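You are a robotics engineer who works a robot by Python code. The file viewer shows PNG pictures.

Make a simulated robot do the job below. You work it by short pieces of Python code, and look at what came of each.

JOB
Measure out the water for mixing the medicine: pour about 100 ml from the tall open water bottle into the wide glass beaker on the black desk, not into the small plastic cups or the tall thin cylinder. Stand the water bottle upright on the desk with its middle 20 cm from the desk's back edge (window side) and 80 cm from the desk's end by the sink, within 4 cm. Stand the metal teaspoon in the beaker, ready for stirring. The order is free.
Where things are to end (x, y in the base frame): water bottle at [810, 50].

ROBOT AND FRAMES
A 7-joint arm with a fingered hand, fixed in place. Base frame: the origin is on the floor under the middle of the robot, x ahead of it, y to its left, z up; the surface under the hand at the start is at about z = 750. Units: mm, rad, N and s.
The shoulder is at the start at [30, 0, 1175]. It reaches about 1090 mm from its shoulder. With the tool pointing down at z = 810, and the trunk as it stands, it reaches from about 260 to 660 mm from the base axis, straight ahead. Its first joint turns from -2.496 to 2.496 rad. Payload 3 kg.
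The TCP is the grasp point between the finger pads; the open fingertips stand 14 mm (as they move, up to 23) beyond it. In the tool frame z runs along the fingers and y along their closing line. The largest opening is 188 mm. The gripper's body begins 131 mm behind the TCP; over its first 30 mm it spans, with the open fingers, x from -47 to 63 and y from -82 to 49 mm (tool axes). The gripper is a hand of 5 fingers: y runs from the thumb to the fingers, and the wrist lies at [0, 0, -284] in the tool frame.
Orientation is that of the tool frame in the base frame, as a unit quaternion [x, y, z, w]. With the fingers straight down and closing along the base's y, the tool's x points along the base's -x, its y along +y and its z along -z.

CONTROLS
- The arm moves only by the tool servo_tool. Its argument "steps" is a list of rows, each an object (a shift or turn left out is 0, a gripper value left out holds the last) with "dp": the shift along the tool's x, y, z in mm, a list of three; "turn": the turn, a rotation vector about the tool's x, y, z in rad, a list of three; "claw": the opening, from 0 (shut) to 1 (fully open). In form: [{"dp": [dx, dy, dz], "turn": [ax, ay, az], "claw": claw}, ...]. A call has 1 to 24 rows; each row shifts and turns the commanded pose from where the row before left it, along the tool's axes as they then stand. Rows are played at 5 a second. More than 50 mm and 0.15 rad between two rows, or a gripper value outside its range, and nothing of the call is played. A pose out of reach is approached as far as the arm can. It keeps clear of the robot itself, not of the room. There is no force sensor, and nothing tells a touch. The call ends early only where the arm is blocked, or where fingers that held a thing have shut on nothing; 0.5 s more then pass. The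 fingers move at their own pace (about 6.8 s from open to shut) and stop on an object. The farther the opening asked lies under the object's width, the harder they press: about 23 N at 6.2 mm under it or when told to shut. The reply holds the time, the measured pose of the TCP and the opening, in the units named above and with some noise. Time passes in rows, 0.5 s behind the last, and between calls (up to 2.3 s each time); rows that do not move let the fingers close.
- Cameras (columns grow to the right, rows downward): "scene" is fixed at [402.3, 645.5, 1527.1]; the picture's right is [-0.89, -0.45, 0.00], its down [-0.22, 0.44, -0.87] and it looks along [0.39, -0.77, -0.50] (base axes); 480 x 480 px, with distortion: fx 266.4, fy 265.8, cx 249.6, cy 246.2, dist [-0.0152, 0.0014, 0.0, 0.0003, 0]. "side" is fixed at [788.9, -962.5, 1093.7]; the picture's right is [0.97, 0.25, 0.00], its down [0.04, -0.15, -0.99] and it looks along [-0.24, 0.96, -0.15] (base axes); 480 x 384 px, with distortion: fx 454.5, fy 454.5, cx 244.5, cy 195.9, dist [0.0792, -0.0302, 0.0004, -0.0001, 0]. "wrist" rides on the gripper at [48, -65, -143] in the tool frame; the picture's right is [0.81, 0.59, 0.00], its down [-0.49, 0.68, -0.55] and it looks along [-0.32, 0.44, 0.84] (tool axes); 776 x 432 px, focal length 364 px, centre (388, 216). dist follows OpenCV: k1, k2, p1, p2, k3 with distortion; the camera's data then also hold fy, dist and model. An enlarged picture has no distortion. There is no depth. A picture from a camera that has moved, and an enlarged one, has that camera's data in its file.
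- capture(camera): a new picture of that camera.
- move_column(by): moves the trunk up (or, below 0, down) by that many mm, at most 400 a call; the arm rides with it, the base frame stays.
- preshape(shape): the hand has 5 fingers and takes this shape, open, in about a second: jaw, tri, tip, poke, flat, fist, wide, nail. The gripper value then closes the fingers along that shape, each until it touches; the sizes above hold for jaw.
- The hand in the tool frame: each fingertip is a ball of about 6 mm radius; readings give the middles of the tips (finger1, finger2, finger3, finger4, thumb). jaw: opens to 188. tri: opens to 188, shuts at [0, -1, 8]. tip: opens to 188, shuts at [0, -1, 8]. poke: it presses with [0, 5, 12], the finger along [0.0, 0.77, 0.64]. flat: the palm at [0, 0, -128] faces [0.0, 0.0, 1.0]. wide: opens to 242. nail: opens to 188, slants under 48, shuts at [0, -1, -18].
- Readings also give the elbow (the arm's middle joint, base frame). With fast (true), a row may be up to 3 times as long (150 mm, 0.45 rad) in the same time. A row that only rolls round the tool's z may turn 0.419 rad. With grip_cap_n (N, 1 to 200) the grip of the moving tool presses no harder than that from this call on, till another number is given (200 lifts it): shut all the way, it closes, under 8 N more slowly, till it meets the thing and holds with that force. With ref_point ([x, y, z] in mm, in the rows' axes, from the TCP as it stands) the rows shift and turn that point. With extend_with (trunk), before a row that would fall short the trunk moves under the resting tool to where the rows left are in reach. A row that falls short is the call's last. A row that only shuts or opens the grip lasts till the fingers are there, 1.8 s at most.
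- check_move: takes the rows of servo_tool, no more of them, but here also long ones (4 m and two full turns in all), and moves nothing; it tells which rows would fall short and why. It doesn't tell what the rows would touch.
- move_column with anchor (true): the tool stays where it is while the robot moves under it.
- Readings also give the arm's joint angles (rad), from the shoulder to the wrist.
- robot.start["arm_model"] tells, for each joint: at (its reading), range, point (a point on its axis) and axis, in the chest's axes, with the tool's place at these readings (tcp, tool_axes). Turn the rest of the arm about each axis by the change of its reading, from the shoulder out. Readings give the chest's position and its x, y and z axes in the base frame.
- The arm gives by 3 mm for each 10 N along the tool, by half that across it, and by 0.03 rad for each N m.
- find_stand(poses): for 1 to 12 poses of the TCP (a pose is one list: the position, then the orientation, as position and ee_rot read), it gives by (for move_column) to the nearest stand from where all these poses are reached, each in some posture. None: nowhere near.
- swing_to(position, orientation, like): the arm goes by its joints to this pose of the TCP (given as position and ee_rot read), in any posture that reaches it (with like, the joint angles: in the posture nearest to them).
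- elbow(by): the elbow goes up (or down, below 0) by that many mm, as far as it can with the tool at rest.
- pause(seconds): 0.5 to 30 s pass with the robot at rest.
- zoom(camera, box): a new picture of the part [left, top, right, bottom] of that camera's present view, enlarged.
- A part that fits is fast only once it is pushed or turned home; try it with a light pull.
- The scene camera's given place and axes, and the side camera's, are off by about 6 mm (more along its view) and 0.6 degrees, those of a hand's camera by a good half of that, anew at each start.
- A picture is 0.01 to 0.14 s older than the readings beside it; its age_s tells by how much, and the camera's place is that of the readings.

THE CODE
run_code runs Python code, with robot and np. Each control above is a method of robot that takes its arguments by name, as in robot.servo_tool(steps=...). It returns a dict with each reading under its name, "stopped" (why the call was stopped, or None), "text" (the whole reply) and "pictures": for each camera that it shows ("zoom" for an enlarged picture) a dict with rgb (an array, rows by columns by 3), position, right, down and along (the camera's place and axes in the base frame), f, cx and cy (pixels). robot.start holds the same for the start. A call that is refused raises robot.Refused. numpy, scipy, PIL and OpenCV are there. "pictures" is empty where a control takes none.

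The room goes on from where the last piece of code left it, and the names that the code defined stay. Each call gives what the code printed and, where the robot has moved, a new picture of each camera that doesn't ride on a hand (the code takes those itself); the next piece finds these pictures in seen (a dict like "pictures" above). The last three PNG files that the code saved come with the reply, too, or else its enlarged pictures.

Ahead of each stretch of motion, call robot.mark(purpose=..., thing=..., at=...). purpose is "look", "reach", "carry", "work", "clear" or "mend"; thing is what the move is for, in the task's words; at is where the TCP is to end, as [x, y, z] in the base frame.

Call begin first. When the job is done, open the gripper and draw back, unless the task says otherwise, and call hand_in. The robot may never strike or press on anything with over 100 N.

Request:
begin()

```text
The code runs in /workdir/runs/start0.
clock: 0.0
position: [396.1, -433.3, 1086.3]
ee_rot: [0.0, 1.0, 0.0, 0.0]
width: 187.8
shape: jaw
fingertips: [[95.2, -31.0, 8.0], [58.3, 81.5, 8.7], [-58.3, 81.5, 8.4], [-95.7, -31.1, 7.6], [0.0, -99.8, 7.8]]
joint angles: [0.759, 0.326, 0.082, 0.215, -0.094, 0.433, -2.44]
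elbow: [276.4, -294.0, 1495.0]
trunk travel left (down, up): [-284.0, 206.0]
chest position: [-0.5, -0.4, 1260.2]
chest axes: [[1.0, 0.0, 0.0], [0.0, 1.0, 0.0], [0.0, 0.0, 1.0]]
at 0 s; pictures: scene, side
```

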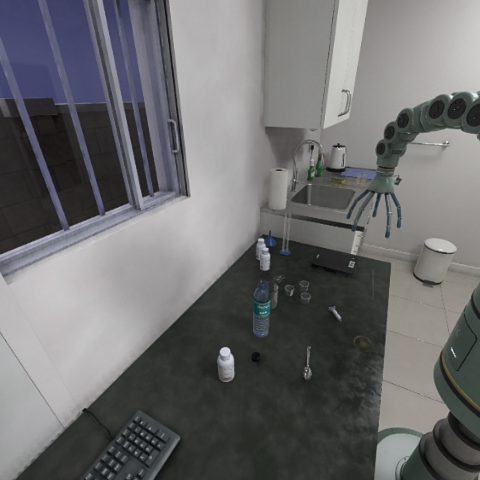

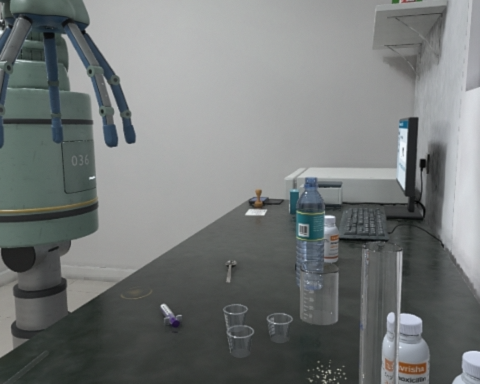

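```python
import json
print({k:(v if k!='pictures' else list(v)) for k,v in robot.start.items()})
from PIL import Image
def save(p,n): Image.fromarray(p['rgb']).save(n)
Z={}
def zoom(cam,box,n):
    r=robot.zoom(camera=cam,box=box); p=r['pictures']['zoom']; Z[n]=p; save(p,n+'.png'); print(n,p['rgb'].shape,{k:v for k,v in p.items() if k!='rgb'}); return p
zoom('scene',[210,250,350,390],'s1')
zoom('side',[200,160,400,360],'d1')
r=robot.capture(camera='wrist'); Z['w0']=r['pictures']['wrist']; save(Z['w0'],'w0.png')
```

```text
{'stopped': None, 'text': 'clock: 0.0\nposition: [396.1, -433.3, 1086.3]\nee_rot: [0.0, 1.0, 0.0, 0.0]\nwidth: 187.8\nshape: jaw\nfingertips: [[95.2, -31.0, 8.0], [58.3, 81.5, 8.7], [-58.3, 81.5, 8.4], [-95.7, -31.1, 7.6], [0.0, -99.8, 7.8]]\njoint angles: [0.759, 0.326, 0.082, 0.215, -0.094, 0.433, -2.44]\nelbow: [276.4, -294.0, 1495.0]\ntrunk travel left (down, up): [-284.0, 206.0]\nchest position: [-0.5, -0.4, 1260.2]\nchest axes: [[1.0, 0.0, 0.0], [0.0, 1.0, 0.0], [0.0, 0.0, 1.0]]', 'clock': 0.0, 'position': [396.1, -433.3, 1086.3], 'ee_rot': [0.0, 1.0, 0.0, 0.0], 'width': 187.8, 'shape': 'jaw', 'fingertips': [[95.2, -31.0, 8.0], [58.3, 81.5, 8.7], [-58.3, 81.5, 8.4], [-95.7, -31.1, 7.6], [0.0, -99.8, 7.8]], 'joint angles': [0.759, 0.326, 0.082, 0.215, -0.094, 0.433, -2.44], 'elbow': [276.4, -294.0, 1495.0], 'trunk travel left (down, up)': [-284.0, 206.0], 'chest position': [-0.5, -0.4, 1260.2], 'chest axes': [[1.0, 0.0, 0.0], [0.0, 1.0, 0.0], [0.0, 0.0, 1.0]], 'pictures': ['scene', 'wrist', 'side'], 'arm_model': {'at': [0.75922, 0.32638, 0.08168, 0.21502, -0.09425, 0.43249, -2.4398], 'range': [[-2.46091, 2.46091], [-0.41888, 0.64577], [-0.62832, 0.62832], [-0.29671, 0.64577], [-2.86234, 2.86234], [-0.68068, 0.68068], [-3.00197, 3.00197]], 'point':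 [[30.0, 0.0, -85.0], [70.8, -38.7, 105.6], [140.3, -111.4, 173.1], [278.1, -292.4, 234.0], [315.8, -336.9, 217.7], [396.9, -433.1, 108.1], [396.9, -433.1, 48.1]], 'axis': [[0.0, 0.0, -1.0], [2.065, 2.1762, 0.0], [0.8093, -0.7679, -1.6599], [3.1084, 2.4912, 0.363], [0.6211, -0.7357, -0.2701], [2.2923, 1.9352, 0.0004], [0.0001, 0.0001, -1.0]], 'slides': [False, False, False, False, False, False, False], 'tcp': [397.0, -433.0, -175.8], 'tool_axes': [[-1.0, 0.0006, -0.0001], [0.0006, 1.0, 0.0001], [0.0001, 0.0001, -1.0]]}}
s1 (480, 480, 3) {'position': array([ 402.3,  645.5, 1527.1]), 'right': array([-0.892, -0.452,  0.   ]), 'down': array([-0.224 ,  0.442 , -0.8686]), 'along': array([ 0.3926, -0.7748, -0.4956]), 'f': 905.4, 'cx': 135.8, 'cy': -13.0, 'age_s': 0.019}
d1 (384, 480, 3) {'position': array([ 788.9, -962.5, 1093.7]), 'right': array([0.9691, 0.2468, 0.    ]), 'down': array([ 0.038 , -0.1492, -0.9881]), 'along': array([-0.2438,  0.9575, -0.154 ]), 'f': 880.6, 'cx': 133.7, 'cy': 69.3, 'age_s': 0.037}
at 0 s; pictures: s1.png, d1.png, w0.png
```

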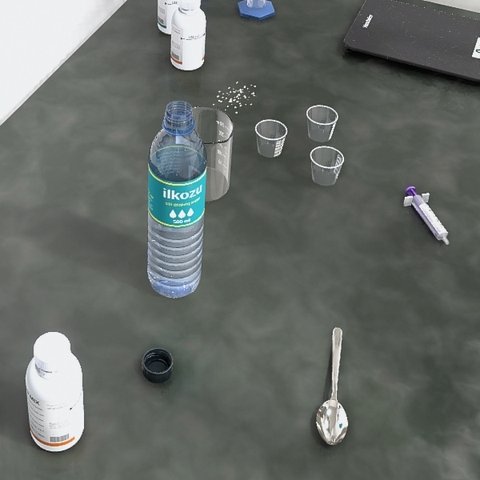

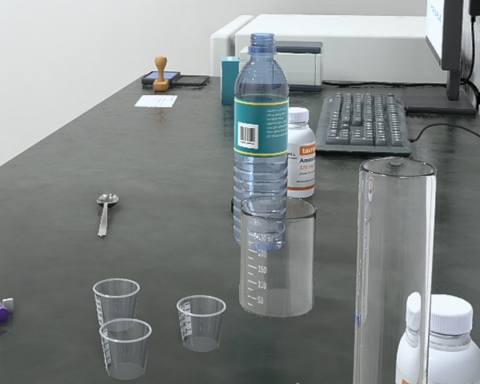

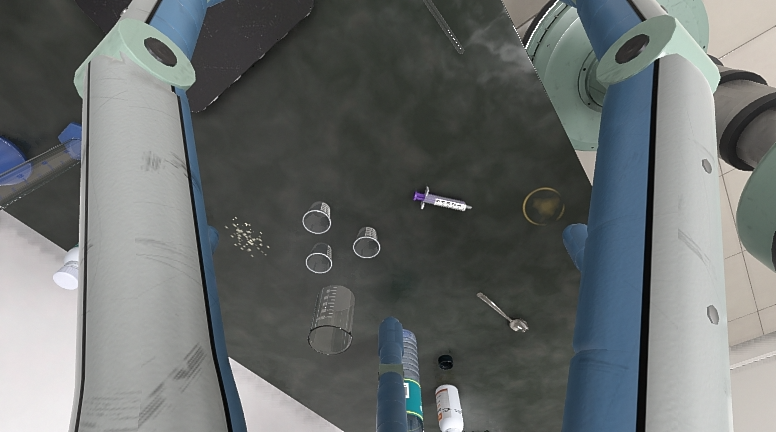

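```python
zoom('scene',[232,270,302,340],'s2')
zoom('side',[270,165,370,245],'d2')
zoom('side',[270,250,370,330],'d3')
print({k:v for k,v in Z['w0'].items() if k!='rgb'})
print({k:v for k,v in robot.start['pictures']['scene'].items() if k!='rgb'})
```

```text
s2 (480, 480, 3) {'position': array([ 402.3,  645.5, 1527.1]), 'right': array([-0.892, -0.452,  0.   ]), 'down': array([-0.224 ,  0.442 , -0.8686]), 'along': array([ 0.3926, -0.7748, -0.4956]), 'f': 1817.4, 'cx': 120.9, 'cy': -163.1, 'age_s': 0.019}
d2 (384, 480, 3) {'position': array([ 788.9, -962.5, 1093.7]), 'right': array([0.9691, 0.2468, 0.    ]), 'down': array([ 0.038 , -0.1492, -0.9881]), 'along': array([-0.2438,  0.9575, -0.154 ]), 'f': 2182.7, 'cx': -121.0, 'cy': 148.4, 'age_s': 0.037}
d3 (384, 480, 3) {'position': array([ 788.9, -962.5, 1093.7]), 'right': array([0.9691, 0.2468, 0.    ]), 'down': array([ 0.038 , -0.1492, -0.9881]), 'along': array([-0.2438,  0.9575, -0.154 ]), 'f': 2197.0, 'cx': -122.6, 'cy': -259.7, 'age_s': 0.037}
{'position': array([ 349.6, -498.1, 1227.9]), 'right': array([-0.8089,  0.5879, -0.0015]), 'down': array([0.4921, 0.6783, 0.5456]), 'along': array([ 0.3218,  0.4407, -0.838 ]), 'f': 364.4, 'cx': 388.0, 'cy': 216.0, 'age_s': 0.048}
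{'position': array([ 402.3,  645.5, 1527.1]), 'right': array([-0.892, -0.452,  0.   ]), 'down': array([-0.224 ,  0.442 , -0.8686]), 'along': array([ 0.3926, -0.7748, -0.4956]), 'f': 266.4, 'cx': 249.6, 'cy': 246.2, 'fy': 265.8, 'dist': array([-0.0152,  0.0014,  0.    ,  0.0003,  0.    ]), 'model': 'radial', 'age_s': 0.019}
at 0 s; pictures: s2.png, d2.png, d3.png
```

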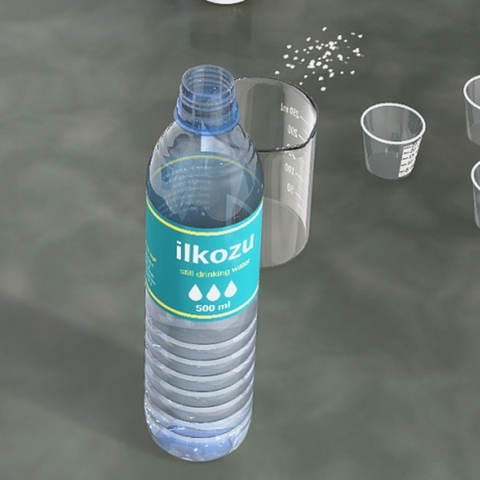

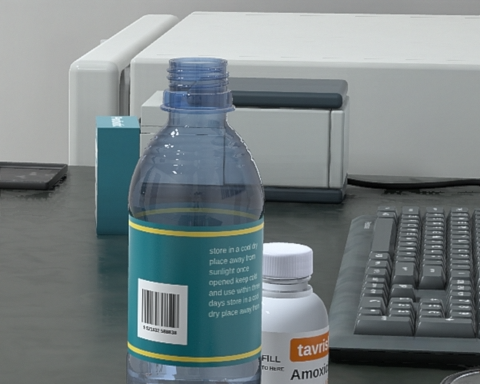

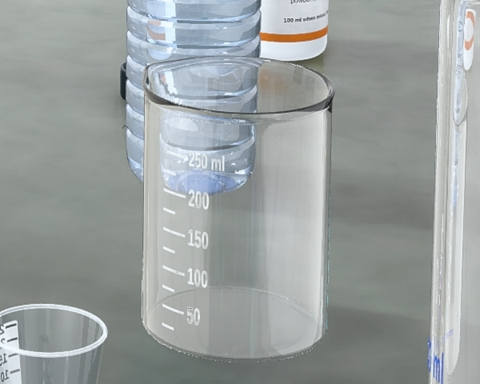

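```python
def ray(p,u,v):
    d=p['along']+p['right']*(u-p['cx'])/p['f']+p['down']*(v-p['cy'])/p['f']; return np.array(p['position'],float),d/np.linalg.norm(d)
def onz(p,u,v,z):
    if isinstance(p,str):p=Z[p]
    o,d=ray(p,u,v); return o+d*(z-o[2])/d[2]
def tri(*obs):
    A=np.zeros((3,3));b=np.zeros(3);R=[]
    for n,u,v in obs:
        o,d=ray(Z[n],u,v);M=np.eye(3)-np.outer(d,d);A+=M;b+=M@o;R.append((o,M))
    x=np.linalg.solve(A,b);return x.round(1),[round(float(np.linalg.norm(M@(x-o))),1) for o,M in R]
def proj(p,X):
    if isinstance(p,str):p=Z[p]
    d=np.array(X,float)-p['position'];z=d@p['along'];return np.stack([p['cx']+p['f']*(d@p['right'])/z,p['cy']+p['f']*(d@p['down'])/z],-1)
print('mouth',tri(('s2',208,79),('d2',198,61)))
print('beaker rim',tri(('s2',267,114),('d3',239,85),('w0',330,339)))
print('handle',tri(('s1',337,328),('d1',102,236),('w0',478,294)))
print('bowl',tri(('s1',331,445),('d1',108,194),('w0',528,330)))
print('cup',tri(('s1',271,129),('d1',201,305),('w0',319,263)))
print('cup',tri(('s1',322,114),('d1',125,329),('w0',316,221)))
print('cup',tri(('s1',327,157),('d1',116,288),('w0',366,247)))
print('med cap',tri(('s1',52,346),('d2',283,249)))
print('black cap',tri(('s1',157,360),('w0',446,364)))
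zoom('scene',[285,340,330,385],'s3')
zoom('side',[205,250,255,290],'d4')
zoom('wrist',[460,275,550,345],'w1')
```

```text
mouth (array([688.5, -10.1, 984.1]), [1.7, 1.7])
beaker rim (array([ 717.7, -160.6,  841.5]), [5.2, 7.0, 4.7])
handle (array([505.5, -18.8, 749.1]), [4.6, 7.2, 7.0])
bowl (array([472.8, 116.1, 756.8]), [4.2, 7.8, 8.1])
cup (array([ 665.7, -259.1,  782.4]), [4.1, 4.4, 4.6])
cup (array([ 615.6, -320.8,  782.1]), [3.6, 3.5, 4.1])
cup (array([ 585.3, -239.8,  781.5]), [3.8, 4.4, 4.2])
med cap (array([712.8, 201.9, 859.4]), [3.1, 3.1])
black cap (array([647.7, 109.2, 766.4]), [3.5, 3.5])
s3 (480, 480, 3) {'position': array([ 402.3,  645.5, 1527.1]), 'right': array([-0.892, -0.452,  0.   ]), 'down': array([-0.224 ,  0.442 , -0.8686]), 'along': array([ 0.3926, -0.7748, -0.4956]), 'f': 2803.0, 'cx': -371.6, 'cy': -991.7, 'age_s': 0.019}
d4 (384, 480, 3) {'position': array([ 788.9, -962.5, 1093.7]), 'right': array([0.9691, 0.2468, 0.    ]), 'down': array([ 0.038 , -0.1492, -0.9881]), 'along': array([-0.2438,  0.9575, -0.154 ]), 'f': 4368.9, 'cx': 378.8, 'cy': -518.3, 'age_s': 0.037}
w1 (432, 776, 3) {'position': array([ 349.6, -498.1, 1227.9]), 'right': array([-0.8089,  0.5879, -0.0015]), 'down': array([0.4921, 0.6783, 0.5456]), 'along': array([ 0.3218,  0.4407, -0.838 ]), 'f': 2249.2, 'cx': -334.1, 'cy': -364.1, 'age_s': 0.048}
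at 0 s; pictures: s3.png, d4.png, w1.png
```

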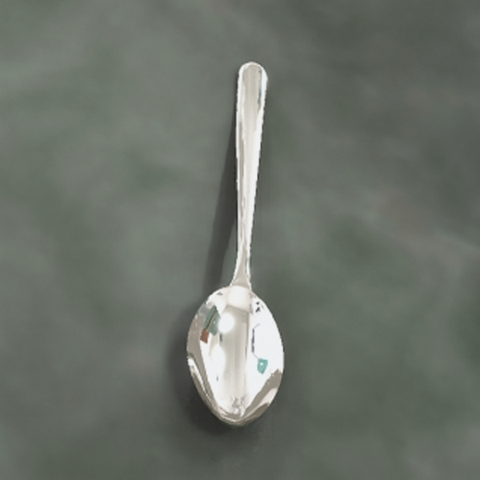

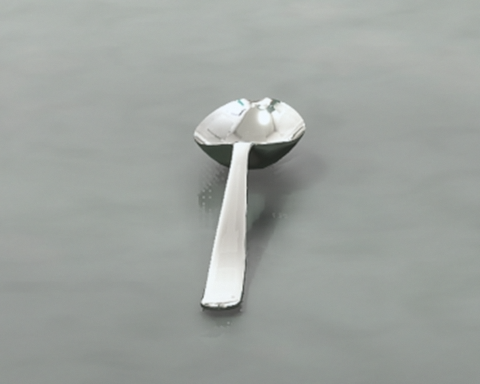

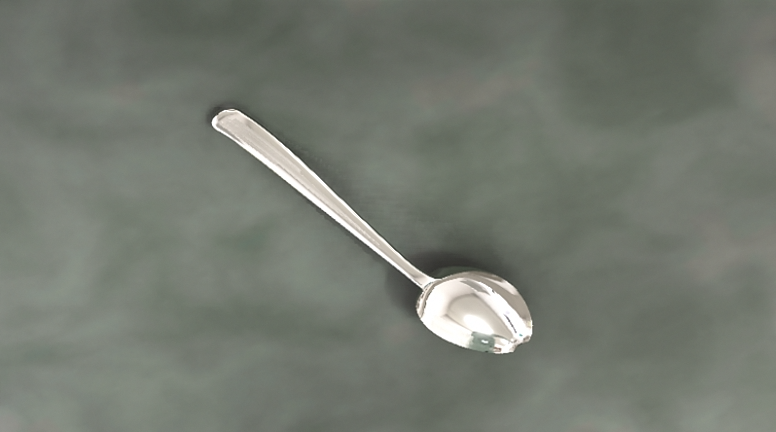

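```python
zoom('scene',[335,165,415,245],'s4')
zoom('side',[0,0,200,160],'d5')
from scipy.spatial.transform import Rotation as Rot
st=robot.start
R0=Rot.from_quat(st['ee_rot']).as_matrix(); tips=np.array(st['position'])+np.array(st['fingertips'])@R0.T
print(tips, proj('s4',tips), proj('d5',tips))
zoom('scene',[240,190,400,350],'s5')
```

```text
s4 (480, 480, 3) {'position': array([ 402.3,  645.5, 1527.1]), 'right': array([-0.892, -0.452,  0.   ]), 'down': array([-0.224 ,  0.442 , -0.8686]), 'along': array([ 0.3926, -0.7748, -0.4956]), 'f': 1578.4, 'cx': -506.6, 'cy': 486.3, 'age_s': 0.019}
d5 (384, 480, 3) {'position': array([ 788.9, -962.5, 1093.7]), 'right': array([0.9691, 0.2468, 0.    ]), 'down': array([ 0.038 , -0.1492, -0.9881]), 'along': array([-0.2438,  0.9575, -0.154 ]), 'f': 1104.2, 'cx': 584.3, 'cy': 469.4, 'age_s': 0.037}
[[ 300.9 -464.3 1078.3]
 [ 337.8 -351.8 1077.6]
 [ 454.4 -351.8 1077.9]
 [ 491.8 -464.4 1078.7]
 [ 396.1 -533.1 1078.5]] [[389.84766844 368.21725872]
 [320.40195913 427.85515674]
 [121.63981547 389.49094233]
 [ 89.32269305 315.16388296]
 [243.2078725  305.34784449]] [[-61.50407216 326.09338658]
 [130.64819246 323.14029207]
 [297.91222127 323.73945467]
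 [254.06797169 327.72097127]
 [-11.29226654 330.68816526]]
s5 (480, 480, 3) {'position': array([ 402.3,  645.5, 1527.1]), 'right': array([-0.892, -0.452,  0.   ]), 'down': array([-0.224 ,  0.442 , -0.8686]), 'along': array([ 0.3926, -0.7748, -0.4956]), 'f': 792.6, 'cx': 29.0, 'cy': 168.3, 'age_s': 0.019}
at 0 s; pictures: s4.png, d5.png, s5.png
```

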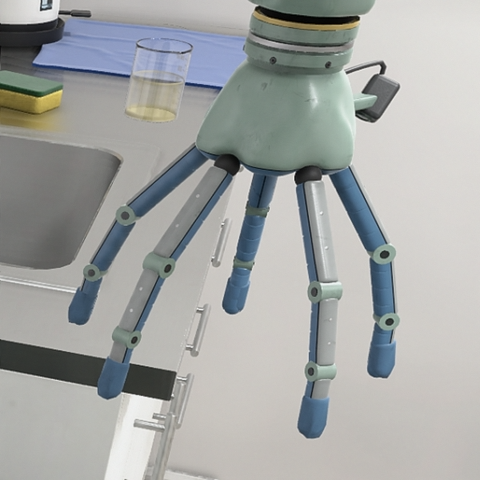

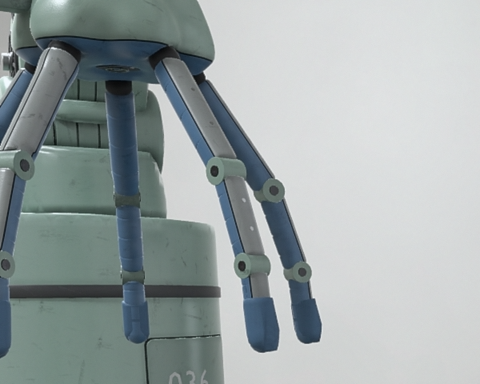

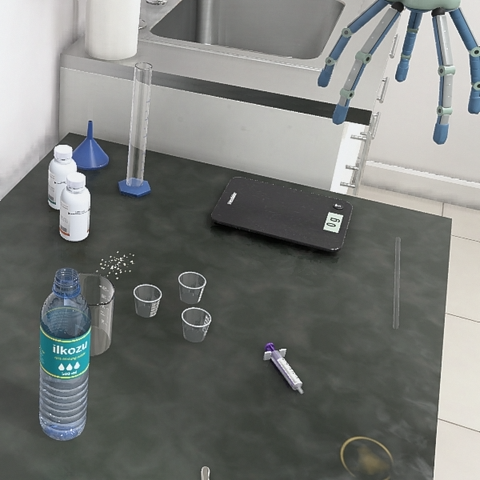

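```python
zoom('scene',[268,262,348,342],'s6')
zoom('side',[150,270,300,384],'d6')
zoom('wrist',[210,180,490,360],'w2')
```

```text
s6 (480, 480, 3) {'position': array([ 402.3,  645.5, 1527.1]), 'right': array([-0.892, -0.452,  0.   ]), 'down': array([-0.224 ,  0.442 , -0.8686]), 'along': array([ 0.3926, -0.7748, -0.4956]), 'f': 1586.8, 'cx': -108.8, 'cy': -94.3, 'age_s': 0.019}
d6 (384, 480, 3) {'position': array([ 788.9, -962.5, 1093.7]), 'right': array([0.9691, 0.2468, 0.    ]), 'down': array([ 0.038 , -0.1492, -0.9881]), 'along': array([-0.2438,  0.9575, -0.154 ]), 'f': 1461.0, 'cx': 302.0, 'cy': -224.9, 'age_s': 0.037}
w2 (432, 776, 3) {'position': array([ 349.6, -498.1, 1227.9]), 'right': array([-0.8089,  0.5879, -0.0015]), 'down': array([0.4921, 0.6783, 0.5456]), 'along': array([ 0.3218,  0.4407, -0.838 ]), 'f': 874.7, 'cx': 479.2, 'cy': 86.4, 'age_s': 0.048}
at 0 s; pictures: s6.png, d6.png, w2.png
```

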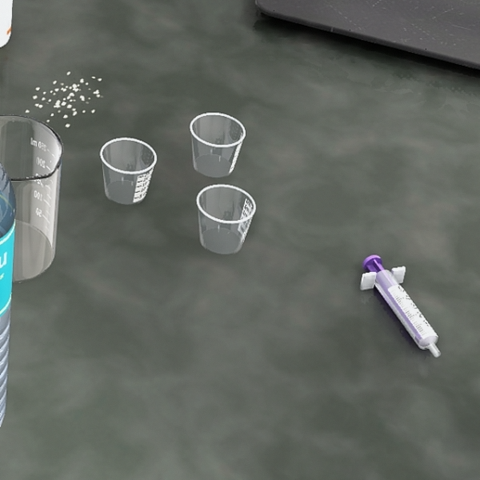

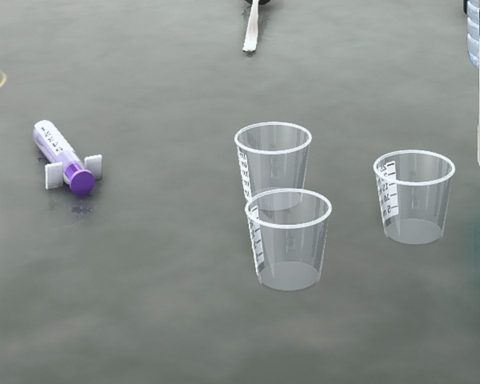

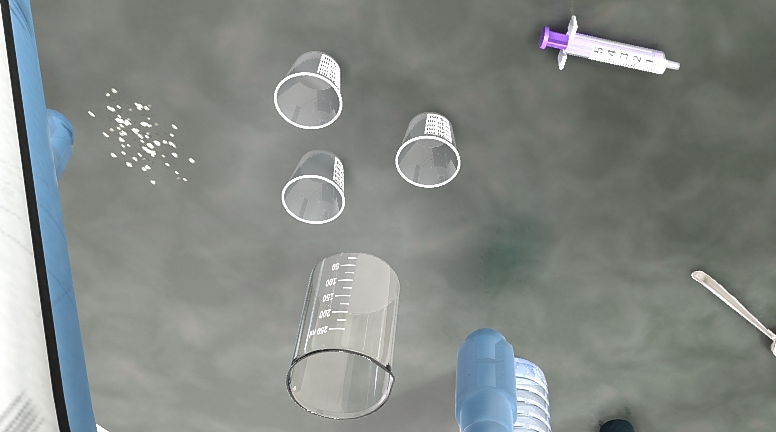

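```python
from scipy.optimize import least_squares
OB={
'mouth':[('s2',208,79),('d2',198,61)],
'rim':[('d3',239,85),('w2',340.5,383.5)],
'cupA':[('s6',128.5,156),('d6',414,167.5),('w2',313.5,199.5)],
'cupB':[('s6',218,130),('d6',288.5,207.5),('w2',308.5,100)],
'cupC':[('s6',226,204),('d6',273,137.5),('w2',428,162)],
'hend':[('s3',253,63),('d4',221,307),('w1',216,115)],
'btip':[('s3',234,425),('d4',256,98),('w1',526,341)],
'neck':[('s3',241,285),('d4',242,144),('w1',427,283)],
'plunger':[('s6',372,263),('d6',83,183),('w2',544,38)],
'medcap':[('s1',52,346),('d2',283,249)],
'm100':[('d3',185,279),('w2',338,281),('s2',296,172)],
}
KN=[('s4',380,370,tips[0]),('s4',312,429,tips[1]),('s4',109,390,tips[2]),('s4',79,317,tips[3]),('s4',233,306,tips[4]),('d5',136,334,tips[1]),('d5',308,333,tips[2]),('d5',264,340,tips[3])]
def corr(p,c):
    q=dict(p); B=np.stack([p['right'],p['down'],p['along']],1); B2=B@Rot.from_rotvec(c[3:]).as_matrix()
    q['position']=p['position']+B@c[:3]; q['right'],q['down'],q['along']=B2.T; return q
ci={'s':0,'d':1,'w':2}
def BA(OB,KN,zp={}):
    names=list(OB); X0=[tri(*OB[n])[0] for n in names]
    def res(x):
        C=x[:18].reshape(3,6); X=x[18:].reshape(-1,3); r=[]
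        for i,s in enumerate([1,1,.6]): r+=list(C[i,:3]/(np.array([4,4,7])*s))+list(C[i,3:]/(0.008*s))
        def e(n,u,v,P,s):
            q=corr(Z[n],C[ci[n[0]]]); return list((proj(q,P)-[u,v])*((P-q['position'])@q['along'])/q['f']/s)
        for n,P in zip(names,X):
            for o in OB[n]: r+=e(*o,P,0.7)
            if n in zp: r.append((P[2]-zp[n][0])/zp[n][1])
        for n,u,v,P in KN: r+=e(n,u,v,P,1.8)
        return np.array(r)
    s=least_squares(res,np.r_[np.zeros(18),np.ravel(X0)],x_scale='jac',loss='soft_l1')
    return s.x[:18].reshape(3,6),dict(zip(names,s.x[18:].reshape(-1,3))),s
np.set_printoptions(precision=3,suppress=True,linewidth=150)
C,P,s=BA(OB,KN)
print(C);print(s.fun.round(1))
for k in P:print(k,P[k].round(1))
def cam(n): return corr(Z[n],C[ci[n[0]]])
```

```text
[[ 2.46   0.125 -1.55   0.001  0.003  0.001]
 [-3.641 -3.356  7.736  0.004 -0.006  0.006]
 [-1.04  -0.744 -1.553  0.001 -0.002  0.003]]
[ 0.6  0.  -0.2  0.1  0.3  0.2 -0.9 -0.8  1.1  0.5 -0.7  0.8 -0.4 -0.3 -0.4  0.1 -0.4  0.7  0.3  0.1  0.3 -0.1 -0.5  0.8 -0.2  1.  -0.2 -0.2  0.1
 -0.1  0.2 -0.2 -0.1 -0.1 -0.4  0.4  0.   0.6  0.  -0.2  0.2  0.1  0.2 -0.  -0.1  0.   0.2 -0.4  0.1 -0.5  0.1  0.3 -1.3  0.2 -1.   1.1  0.1 -0.4
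  0.9  0.3  0.9 -0.2 -0.2  0.4 -0.2 -0.6 -0.4 -0.3 -0.1 -0.  -0.1  0.   0.6 -1.3 -0.  -1.3  0.1  0.3 -0.3 -0.4 -0.7 -0.2  1.1  0.2  0.4 -0.2  0.2
  0.2  0.7  0.1 -0.5  0.3 -0.3 -0.3]
mouth [679.7  -5.8 989.9]
rim [ 713.6 -161.8  845.8]
cupA [ 659.7 -261.6  787.5]
cupB [ 609.7 -321.7  787.4]
cupC [ 579.9 -241.6  787.4]
hend [501.1 -22.8 754.7]
btip [469.2 113.  762.7]
neck [480.2  68.  764.5]
plunger [ 477.3 -259.4  759.2]
medcap [703.1 204.5 866.5]
m100 [ 699.  -193.7  783.2]
at 0 s; pictures: none, as the robot has not moved
```

```python
import cv2
zoom('side',[265,170,360,280],'d7')
def up(n,box,k,out):
    im=Image.fromarray(Z[n]['rgb']).crop(box); im=im.resize((im.width*k,im.height*k),Image.BICUBIC); im.save(out)
def circ(c,r,n=90):
    t=np.linspace(0,2*np.pi,n); return np.array(c)+np.stack([r*np.cos(t),r*np.sin(t),0*t],1)
def overlay(n,curves,out,k=2,c=None):
    im=cv2.resize(Z[n]['rgb'],None,fx=k,fy=k,interpolation=cv2.INTER_CUBIC); q=c or cam(n)
    for cu in curves:
        for u,v in np.atleast_2d(proj(q,cu)): cv2.circle(im,(int(round(u*k)),int(round(v*k))),1,(255,0,0),-1)
    Image.fromarray(im).save(out)
cur=[circ([713.6,-161.8,845.8],35),circ([713.6,-161.8,751],34),circ([679.7,-5.8,989.9],13.5),circ([679.7,-5.8,760],30),circ([679.7,-5.8,920],30),circ([679.7,-5.8,860],30)]
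overlay('d3',cur,'o1.png');overlay('s2',cur,'o2.png');overlay('d2',cur,'o3.png')
q=cam('s5')
for u,v in [(70,132),(452,218),(434,478),(0,204),(134,190),(75,232),(64,203),(90,160),(210,215),(340,250),(397,237),(395,328)]: print((u,v),onz(q,u,v,751))
```

```text
d7 (384, 480, 3) {'position': array([ 788.9, -962.5, 1093.7]), 'right': array([0.969, 0.247, 0.   ]), 'down': array([ 0.038, -0.149, -0.988]), 'along': array([-0.244,  0.958, -0.154]), 'f': 1590.3, 'cx': 3.0, 'cy': 90.5, 'age_s': 0.037}
(70, 132) [1005.073 -754.9    751.   ]
(452, 218) [ 257.852 -752.914  751.   ]
(434, 478) [ 257.267 -130.463  751.   ]
(0, 204) [1000.924 -431.544  751.   ]
(134, 190) [ 798.304 -588.983  751.   ]
(75, 232) [ 841.067 -409.985  751.   ]
(64, 203) [ 897.373 -487.492  751.   ]
(90, 160) [ 918.139 -659.489  751.   ]
(210, 215) [ 646.383 -568.458  751.   ]
(340, 250) [ 422.281 -560.752  751.   ]
(397, 237) [ 340.258 -644.85   751.   ]
(395, 328) [ 322.102 -392.411  751.   ]
at 0 s; pictures: o1.png, o2.png, o3.png
```

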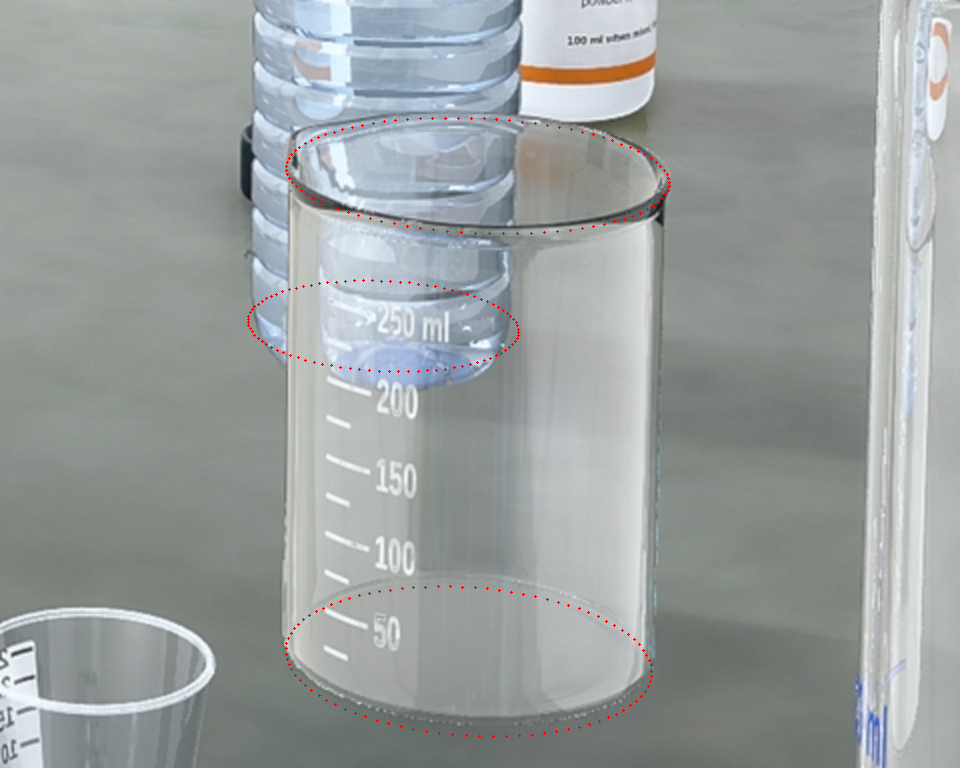

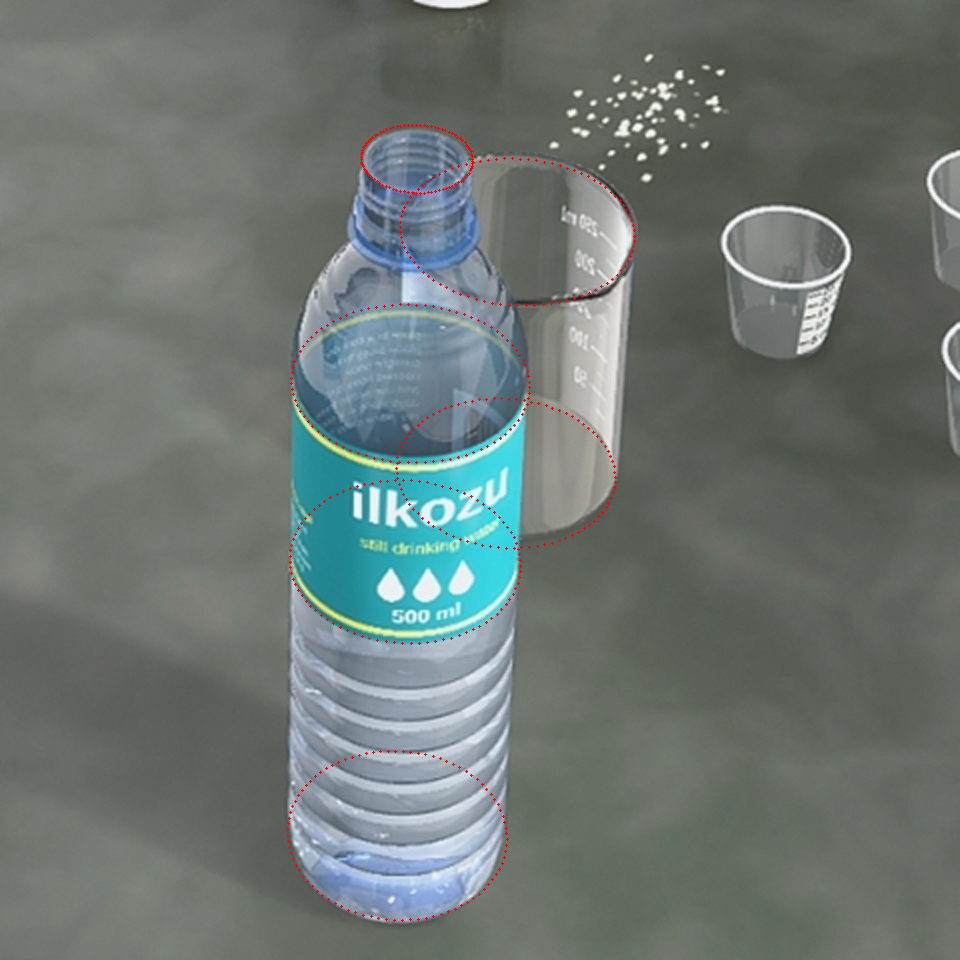

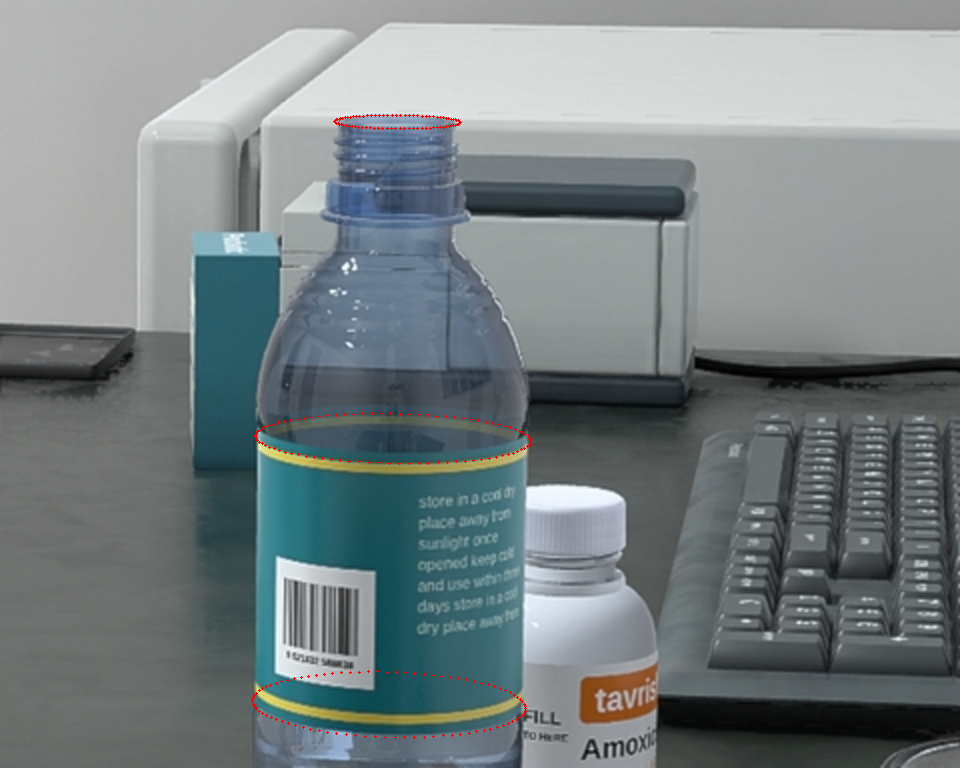

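```python
zoom('side',[275,222,345,278],'d8')
zoom('scene',[240,300,282,342],'s7')
zoom('scene',[240,275,282,317],'s8')
up('d8',(100,0,380,384),3,'o1.png');up('s7',(100,0,380,480),2,'o2.png');up('s8',(100,0,400,480),2,'o3.png')
```

```text
d8 (384, 480, 3) {'position': array([ 788.9, -962.5, 1093.7]), 'right': array([0.969, 0.247, 0.   ]), 'down': array([ 0.038, -0.149, -0.988]), 'along': array([-0.244,  0.958, -0.154]), 'f': 3125.4, 'cx': -208.9, 'cy': -178.7, 'age_s': 0.037}
s7 (480, 480, 3) {'position': array([ 402.3,  645.5, 1527.1]), 'right': array([-0.892, -0.452,  0.   ]), 'down': array([-0.224,  0.442, -0.869]), 'along': array([ 0.393, -0.775, -0.496]), 'f': 3025.2, 'cx': 110.1, 'cy': -612.8, 'age_s': 0.019}
s8 (480, 480, 3) {'position': array([ 402.3,  645.5, 1527.1]), 'right': array([-0.892, -0.452,  0.   ]), 'down': array([-0.224,  0.442, -0.869]), 'along': array([ 0.393, -0.775, -0.496]), 'f': 3031.4, 'cx': 109.9, 'cy': -328.6, 'age_s': 0.019}
at 0 s; pictures: o1.png, o2.png, o3.png
```

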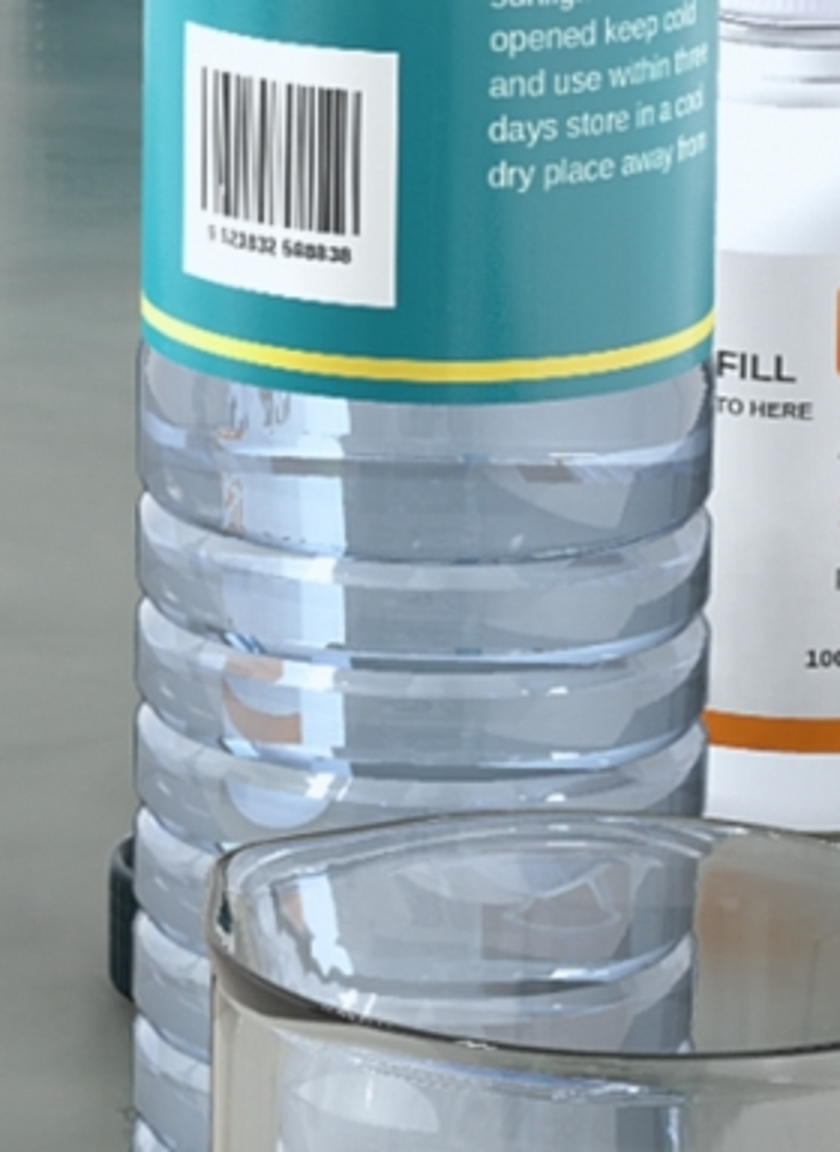

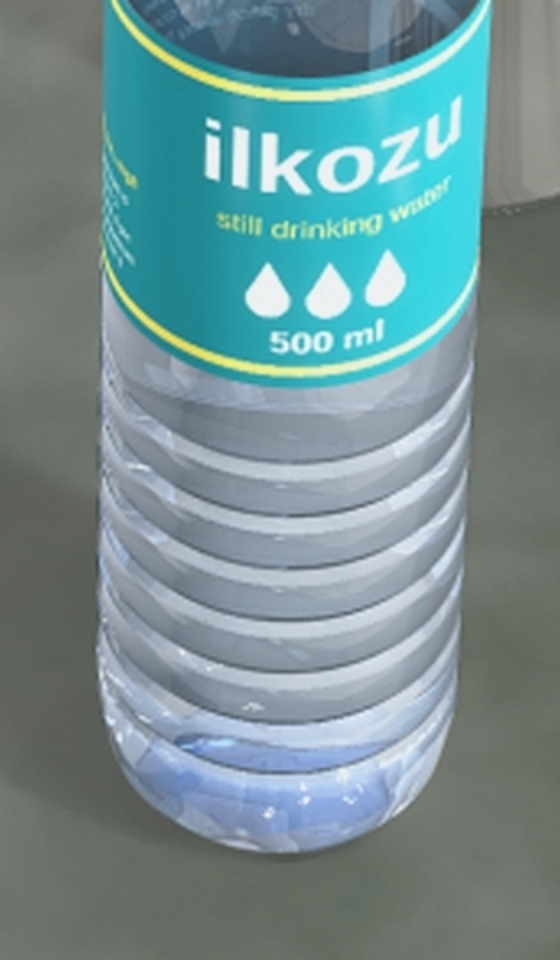

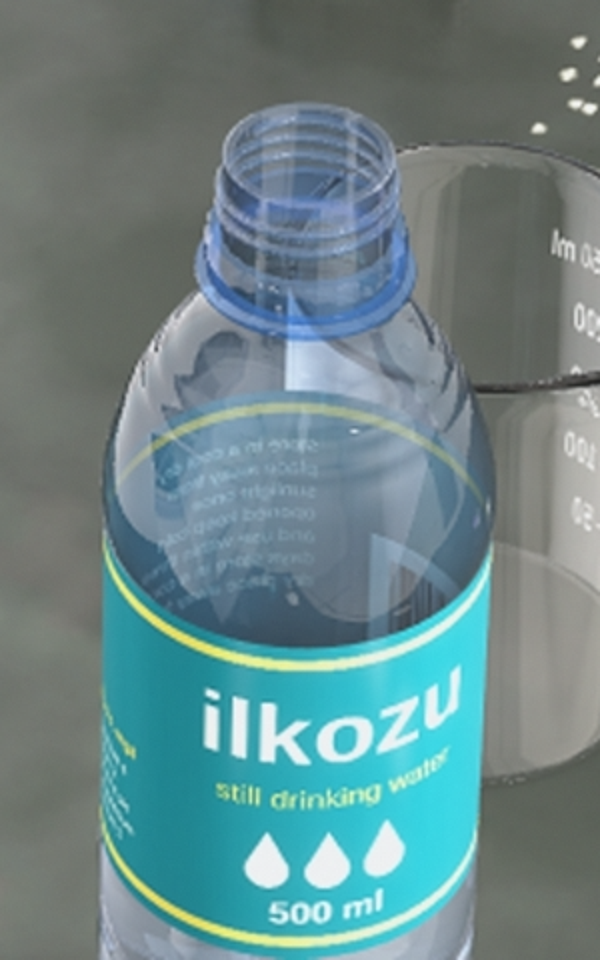

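```python
AM=robot.start['arm_model']
def Rside(yaw,pitch=0,roll=0):
    # tool z horizontal at yaw, pitched down; tool x up
    B=np.array([[0,0,1],[0,-1,0],[1,0,0]],float).T
    return Rot.from_euler('z',yaw,degrees=True).as_matrix()@Rot.from_euler('x',roll,degrees=True).as_matrix()@Rot.from_euler('y',pitch,degrees=True).as_matrix()@B
def pose(p,R): return [float(a) for a in p]+[float(a) for a in Rot.from_matrix(R).as_quat()]
def fk(q,cz=1260.2,full=False):
    T=np.eye(4);pts=[]
    for i in range(7):
        R=Rot.from_rotvec(np.array(AM['axis'][i])*(q[i]-AM['at'][i])).as_matrix();p=np.array(AM['point'][i])
        pts.append(T[:3,:3]@p+T[:3,3]+[0,0,cz])
        A=np.eye(4);A[:3,:3]=R;A[:3,3]=p-R@p;T=T@A
    out=T[:3,:3]@AM['tcp']+T[:3,3]+[0,0,cz],T[:3,:3]@np.array(AM['tool_axes']).T
    return out+(np.array(pts),) if full else out
lo,hi=np.array(AM['range']).T
def ik(p,R,q0,cz=1260.2):
    w=np.linalg.norm(AM['axis'],axis=1)
    def r(q):
        a,b=fk(q,cz);return np.r_[a-p,300*Rot.from_matrix(b@R.T).as_rotvec(),2*w*(q-q0)]
    s=least_squares(r,np.clip(q0,lo+1e-3,hi-1e-3),bounds=(lo,hi));return s.x,np.linalg.norm(s.fun[:6])
for yaw in [-30,-15,0,15,30]:
  for pitch in [0,15]:
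    ps=[([680,-6,905],Rside(yaw,pitch)),(np.array([714,-158,890])+85*np.array([-np.sin(np.radians(yaw)),np.cos(np.radians(yaw)),0]),Rside(yaw,pitch,95)),([810,50,905],Rside(yaw,pitch))]
    ps=[(ps[0][0]-70*ps[0][1][:,2],ps[0][1])]+ps
    r=robot.find_stand(poses=[pose(*a) for a in ps]); print(yaw,pitch,r['text'])
    q=np.array([0,.3,0,.5,0,-.4,1.57])
    for a in ps:
        q,e=ik(np.array(a[0],float),a[1],q);print('   ',q.round(2),round(e,1))
```

```text
-30 0 by: -100.0
    [-0.47  0.65  0.09  0.22  0.87 -0.41  1.36] 37.3
    [-0.33  0.65  0.08  0.17  0.8  -0.35  1.26] 43.2
    [-0.11  0.65  0.07  0.12  0.67 -0.26  2.84] 69.9
    [-0.32  0.65  0.08  0.08  0.97 -0.23  0.91] 97.6
-30 15 by: -100.0
    [-0.35  0.6   0.03  0.27  0.89 -0.37  1.36] 0.1
    [-0.29  0.63  0.06  0.17  0.9  -0.3   1.17] 0.0
    [ 0.08  0.65 -0.01  0.12  0.3  -0.25  3.  ] 64.1
    [-0.32  0.65  0.09  0.06  1.27 -0.18  0.65] 64.8
-15 0 by: -100.0
    [-0.29  0.65  0.06  0.26  0.45 -0.44  1.53] 35.0
    [-0.19  0.65  0.05  0.2   0.4  -0.36  1.44] 34.7
    [ 0.09  0.65 -0.03  0.14  0.31 -0.28  3.  ] 54.8
    [-0.24  0.65  0.06  0.08  0.6  -0.2   1.16] 75.4
-15 15 by: -100.0
    [-0.19  0.6   0.01  0.31  0.44 -0.41  1.54] 0.0
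    [-0.16  0.62  0.03  0.22  0.43 -0.31  1.42] 0.0
    [ 0.44  0.65 -0.2   0.14  0.02 -0.26  3.  ] 71.3
    [-0.24  0.65  0.08  0.06  0.87 -0.13  0.9 ] 38.2
0 0 by: -100.0
    [ 0.01  0.65 -0.01  0.27 -0.   -0.46  1.57] 36.6
    [ 0.    0.65  0.    0.2  -0.   -0.37  1.57] 32.7
    [ 0.49  0.65 -0.22  0.16  0.01 -0.29  3.  ] 63.3
    [-0.12  0.65  0.02  0.08  0.13 -0.18  1.48] 65.2
0 15 by: -100.0
    [ 0.    0.6   0.    0.32 -0.   -0.42  1.57] 0.0
    [-0.    0.61  0.    0.23 -0.   -0.32  1.57] 0.0
    [ 0.71  0.65 -0.32  0.17 -0.23 -0.27  3.  ] 96.1
    [-0.13  0.65  0.03  0.04  0.21 -0.08  1.4 ] 23.9
15 0 by: -100.0
    [ 0.3   0.65 -0.06  0.26 -0.46 -0.44  1.61] 34.7
    [ 0.19  0.65 -0.04  0.19 -0.41 -0.36  1.71] 34.9
    [ 0.76  0.65 -0.33  0.19 -0.27 -0.29  3.  ] 88.3
    [ 0.01  0.65 -0.02  0.08 -0.35 -0.19  1.83] 68.7
15 15 by: -100.0
    [ 0.19  0.6  -0.01  0.31 -0.45 -0.41  1.61] 0.0
    [ 0.15  0.62 -0.02  0.22 -0.44 -0.31  1.73] 0.0
    [ 0.81  0.65 -0.34  0.21 -0.5  -0.31  3.  ] 129.8
    [ 0.01  0.65 -0.04  0.05 -0.57 -0.1   2.03] 29.2
30 0 by: -100.0
    [ 0.46  0.65 -0.08  0.22 -0.88 -0.41  1.79] 37.9
    [ 0.32  0.65 -0.07  0.17 -0.8  -0.35  1.9 ] 44.0
    [ 0.85  0.65 -0.34  0.22 -0.55 -0.33  3.  ] 122.6
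    [ 0.11  0.65 -0.05  0.08 -0.78 -0.22  2.12] 85.3
30 15 by: -100.0
    [ 0.34  0.6  -0.02  0.26 -0.9  -0.37  1.8 ] 0.1
    [ 0.27  0.64 -0.05  0.17 -0.92 -0.3   2.  ] 0.0
    [ 0.79  0.64 -0.27  0.24 -0.8  -0.37  3.  ] 165.2
    [ 0.1   0.65 -0.06  0.06 -1.08 -0.15  2.39] 50.4
at 0 s; pictures: scene, side
```

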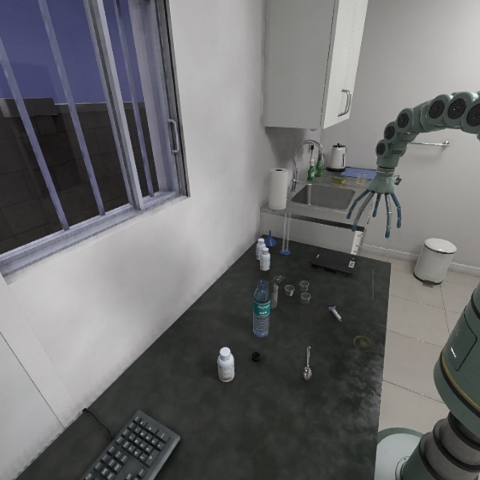

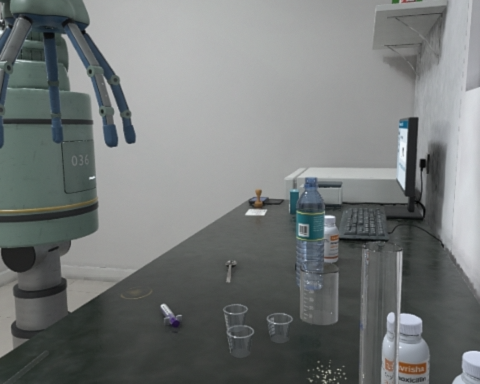

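```python
for dz in [-120,-180,-250]:
 for yaw in [-35,-28,-20]:
  for pitch in [0]:
    ps=[([680,-6,905],Rside(yaw+15,pitch)),(np.array([714,-158,885])+85*np.array([-np.sin(np.radians(yaw)),np.cos(np.radians(yaw)),0]),Rside(yaw,pitch,97)),([810,50,905],Rside(0,pitch))]
    ps=[(ps[0][0]-70*ps[0][1][:,2],ps[0][1])]+ps
    print(dz,yaw,pitch)
    q=np.array([0,.5,0,.3,0,-.4,1.57])
    for a in ps:
        q,e=ik(np.array(a[0],float),a[1],q,1260+dz);print('   ',q.round(2),round(e,1))
 def Rdown(ang): 
    a=np.radians(ang);x=np.array([np.cos(a),np.sin(a),0]);z=np.array([0,0,-1.]);return np.stack([x,np.cross(z,x),z],1)
 print('spoon',ik(np.array([495,0,755.]),Rdown(103),np.array([0,.5,0,.3,0,.3,0]),1260+dz), ik(np.array([714,-162,880.]),Rdown(103),np.array([0,.5,0,.1,0,.3,0]),1260+dz))
print(robot.find_stand(poses=[pose([714,-162,880],Rdown(103))])['text'])
```

```text
-120 -35 0
    [-0.27  0.57  0.02  0.34  0.58 -0.51  1.55] 0.0
    [-0.2   0.57  0.03  0.28  0.51 -0.43  1.43] 0.0
    [-0.17  0.65  0.08  0.07  0.93 -0.27  2.6 ] 6.8
    [-0.33  0.62  0.15  0.08  0.09 -0.2   1.58] 0.0
-120 -28 0
    [-0.18  0.58  0.01  0.36  0.39 -0.53  1.58] 0.0
    [-0.13  0.57  0.02  0.29  0.33 -0.44  1.49] 0.0
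    [ 0.04  0.63 -0.04  0.12  0.68 -0.3   2.77] 0.0
    [-0.18  0.61  0.06  0.1   0.12 -0.21  1.5 ] 0.0
-120 -20 0
    [-0.07  0.58  0.    0.36  0.15 -0.54  1.58] 0.0
    [-0.05  0.57  0.01  0.3   0.13 -0.45  1.54] 0.0
    [ 0.15  0.6  -0.09  0.17  0.45 -0.33  2.96] 0.0
    [-0.16  0.61  0.04  0.1   0.13 -0.21  1.49] 0.1
spoon (array([-0.002,  0.444, -0.008,  0.307,  0.007,  0.194, -0.215]), np.float64(0.015208728189374158)) (array([ 0.205,  0.498,  0.013, -0.028, -0.002,  0.545, -0.459]), np.float64(55.86591535098191))
-180 -35 0
    [-0.3   0.52  0.05  0.4   0.55 -0.53  1.58] 0.0
    [-0.22  0.51  0.05  0.34  0.47 -0.45  1.46] 0.0
    [-0.06  0.56  0.01  0.17  0.83 -0.33  2.72] 0.0
    [-0.13  0.53  0.02  0.19  0.11 -0.26  1.49] 0.0
-180 -28 0
    [-0.2   0.53  0.04  0.42  0.36 -0.55  1.61] 0.0
    [-0.15  0.51  0.04  0.36  0.31 -0.46  1.51] 0.0
    [-0.    0.55 -0.02  0.22  0.63 -0.34  2.9 ] 0.0
    [-0.14  0.53  0.03  0.19  0.11 -0.26  1.5 ] 0.0
-180 -20 0
    [-0.08  0.53  0.01  0.42  0.14 -0.57  1.59] 0.0
    [-0.05  0.51  0.01  0.36  0.12 -0.47  1.55] 0.0
    [ 0.2   0.54 -0.14  0.24  0.49 -0.36  3.  ] 0.0
    [-0.04  0.53 -0.04  0.19  0.16 -0.26  1.46] 0.0
spoon (array([-0.019,  0.388,  0.008,  0.341, -0.011,  0.204, -0.213]), np.float64(0.01781619636437581)) (array([ 0.205,  0.465,  0.013, -0.028, -0.005,  0.58 , -0.46 ]), np.float64(52.01057183264824))
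-250 -35 0
    [-0.31  0.46  0.08  0.46  0.51 -0.55  1.57] 0.0
    [-0.22  0.44  0.07  0.4   0.45 -0.46  1.45] 0.0
    [-0.14  0.49  0.06  0.25  0.75 -0.34  2.8 ] 0.0
    [-0.1   0.46  0.01  0.26  0.12 -0.28  1.49] 0.0
-250 -28 0
    [-0.21  0.46  0.05  0.47  0.33 -0.57  1.6 ] 0.0
    [-0.15  0.44  0.05  0.41  0.29 -0.47  1.5 ] 0.0
    [-0.1   0.47  0.06  0.29  0.55 -0.36  2.96] 0.0
    [-0.13  0.46  0.03  0.26  0.1  -0.28  1.49] 0.0
-250 -20 0
    [-0.08  0.47  0.02  0.48  0.13 -0.59  1.59] 0.0
    [-0.06  0.44  0.02  0.42  0.11 -0.48  1.55] 0.0
    [-0.51  0.44  0.43  0.28  0.07 -0.31  3.  ] 18.7
    [-0.63  0.46  0.4   0.2  -0.28 -0.22  1.66] 0.0
spoon (array([-0.026,  0.325,  0.015,  0.366, -0.026,  0.233, -0.206]), np.float64(0.018489306399725333)) (array([ 0.206,  0.427,  0.013, -0.028, -0.008,  0.617, -0.46 ]), np.float64(52.94594081544029))
by: None
at 0 s; pictures: scene, side
```

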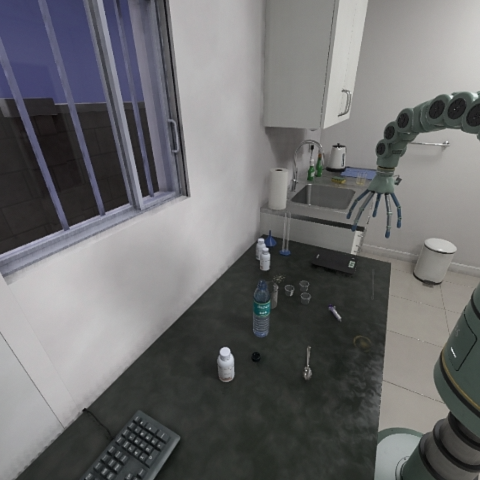

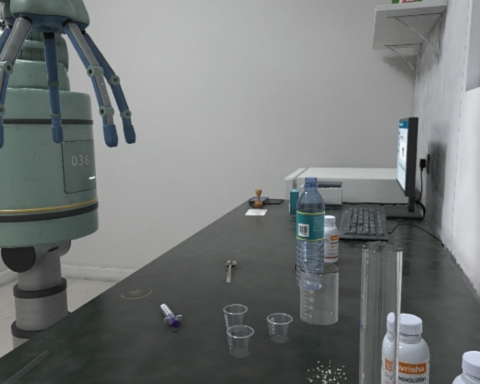

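```python
robot.mark(purpose='reach',thing='water bottle',at=[685,-7,900])
S=robot.preshape(shape='tri'); print(S['text'])
zoom('scene',[330,160,420,250],'s9')
```

```text
clock: 0.9
position: [396.1, -433.4, 1086.3]
ee_rot: [0.0, 1.0, 0.0, 0.0]
width: 187.8
shape: tri
fingertips: [[136.8, -45.4, -16.6], [58.3, 81.5, 8.7], [-58.3, 81.5, 8.4], [-137.4, -45.2, -17.1], [0.0, -99.8, 7.8]]
joint angles: [0.759, 0.326, 0.082, 0.215, -0.094, 0.433, -2.44]
elbow: [276.4, -294.0, 1495.0]
trunk travel left (down, up): [-284.0, 206.0]
chest position: [-0.5, -0.4, 1260.2]
chest axes: [[1.0, 0.0, 0.0], [0.0, 1.0, 0.0], [0.0, 0.0, 1.0]]
s9 (480, 480, 3) {'position': array([ 402.3,  645.5, 1527.1]), 'right': array([-0.892, -0.452,  0.   ]), 'down': array([-0.224,  0.442, -0.869]), 'along': array([ 0.393, -0.775, -0.496]), 'f': 1404.2, 'cx': -424.4, 'cy': 459.1, 'age_s': 0.017}
at 1 s; pictures: scene, side, s9.png
```

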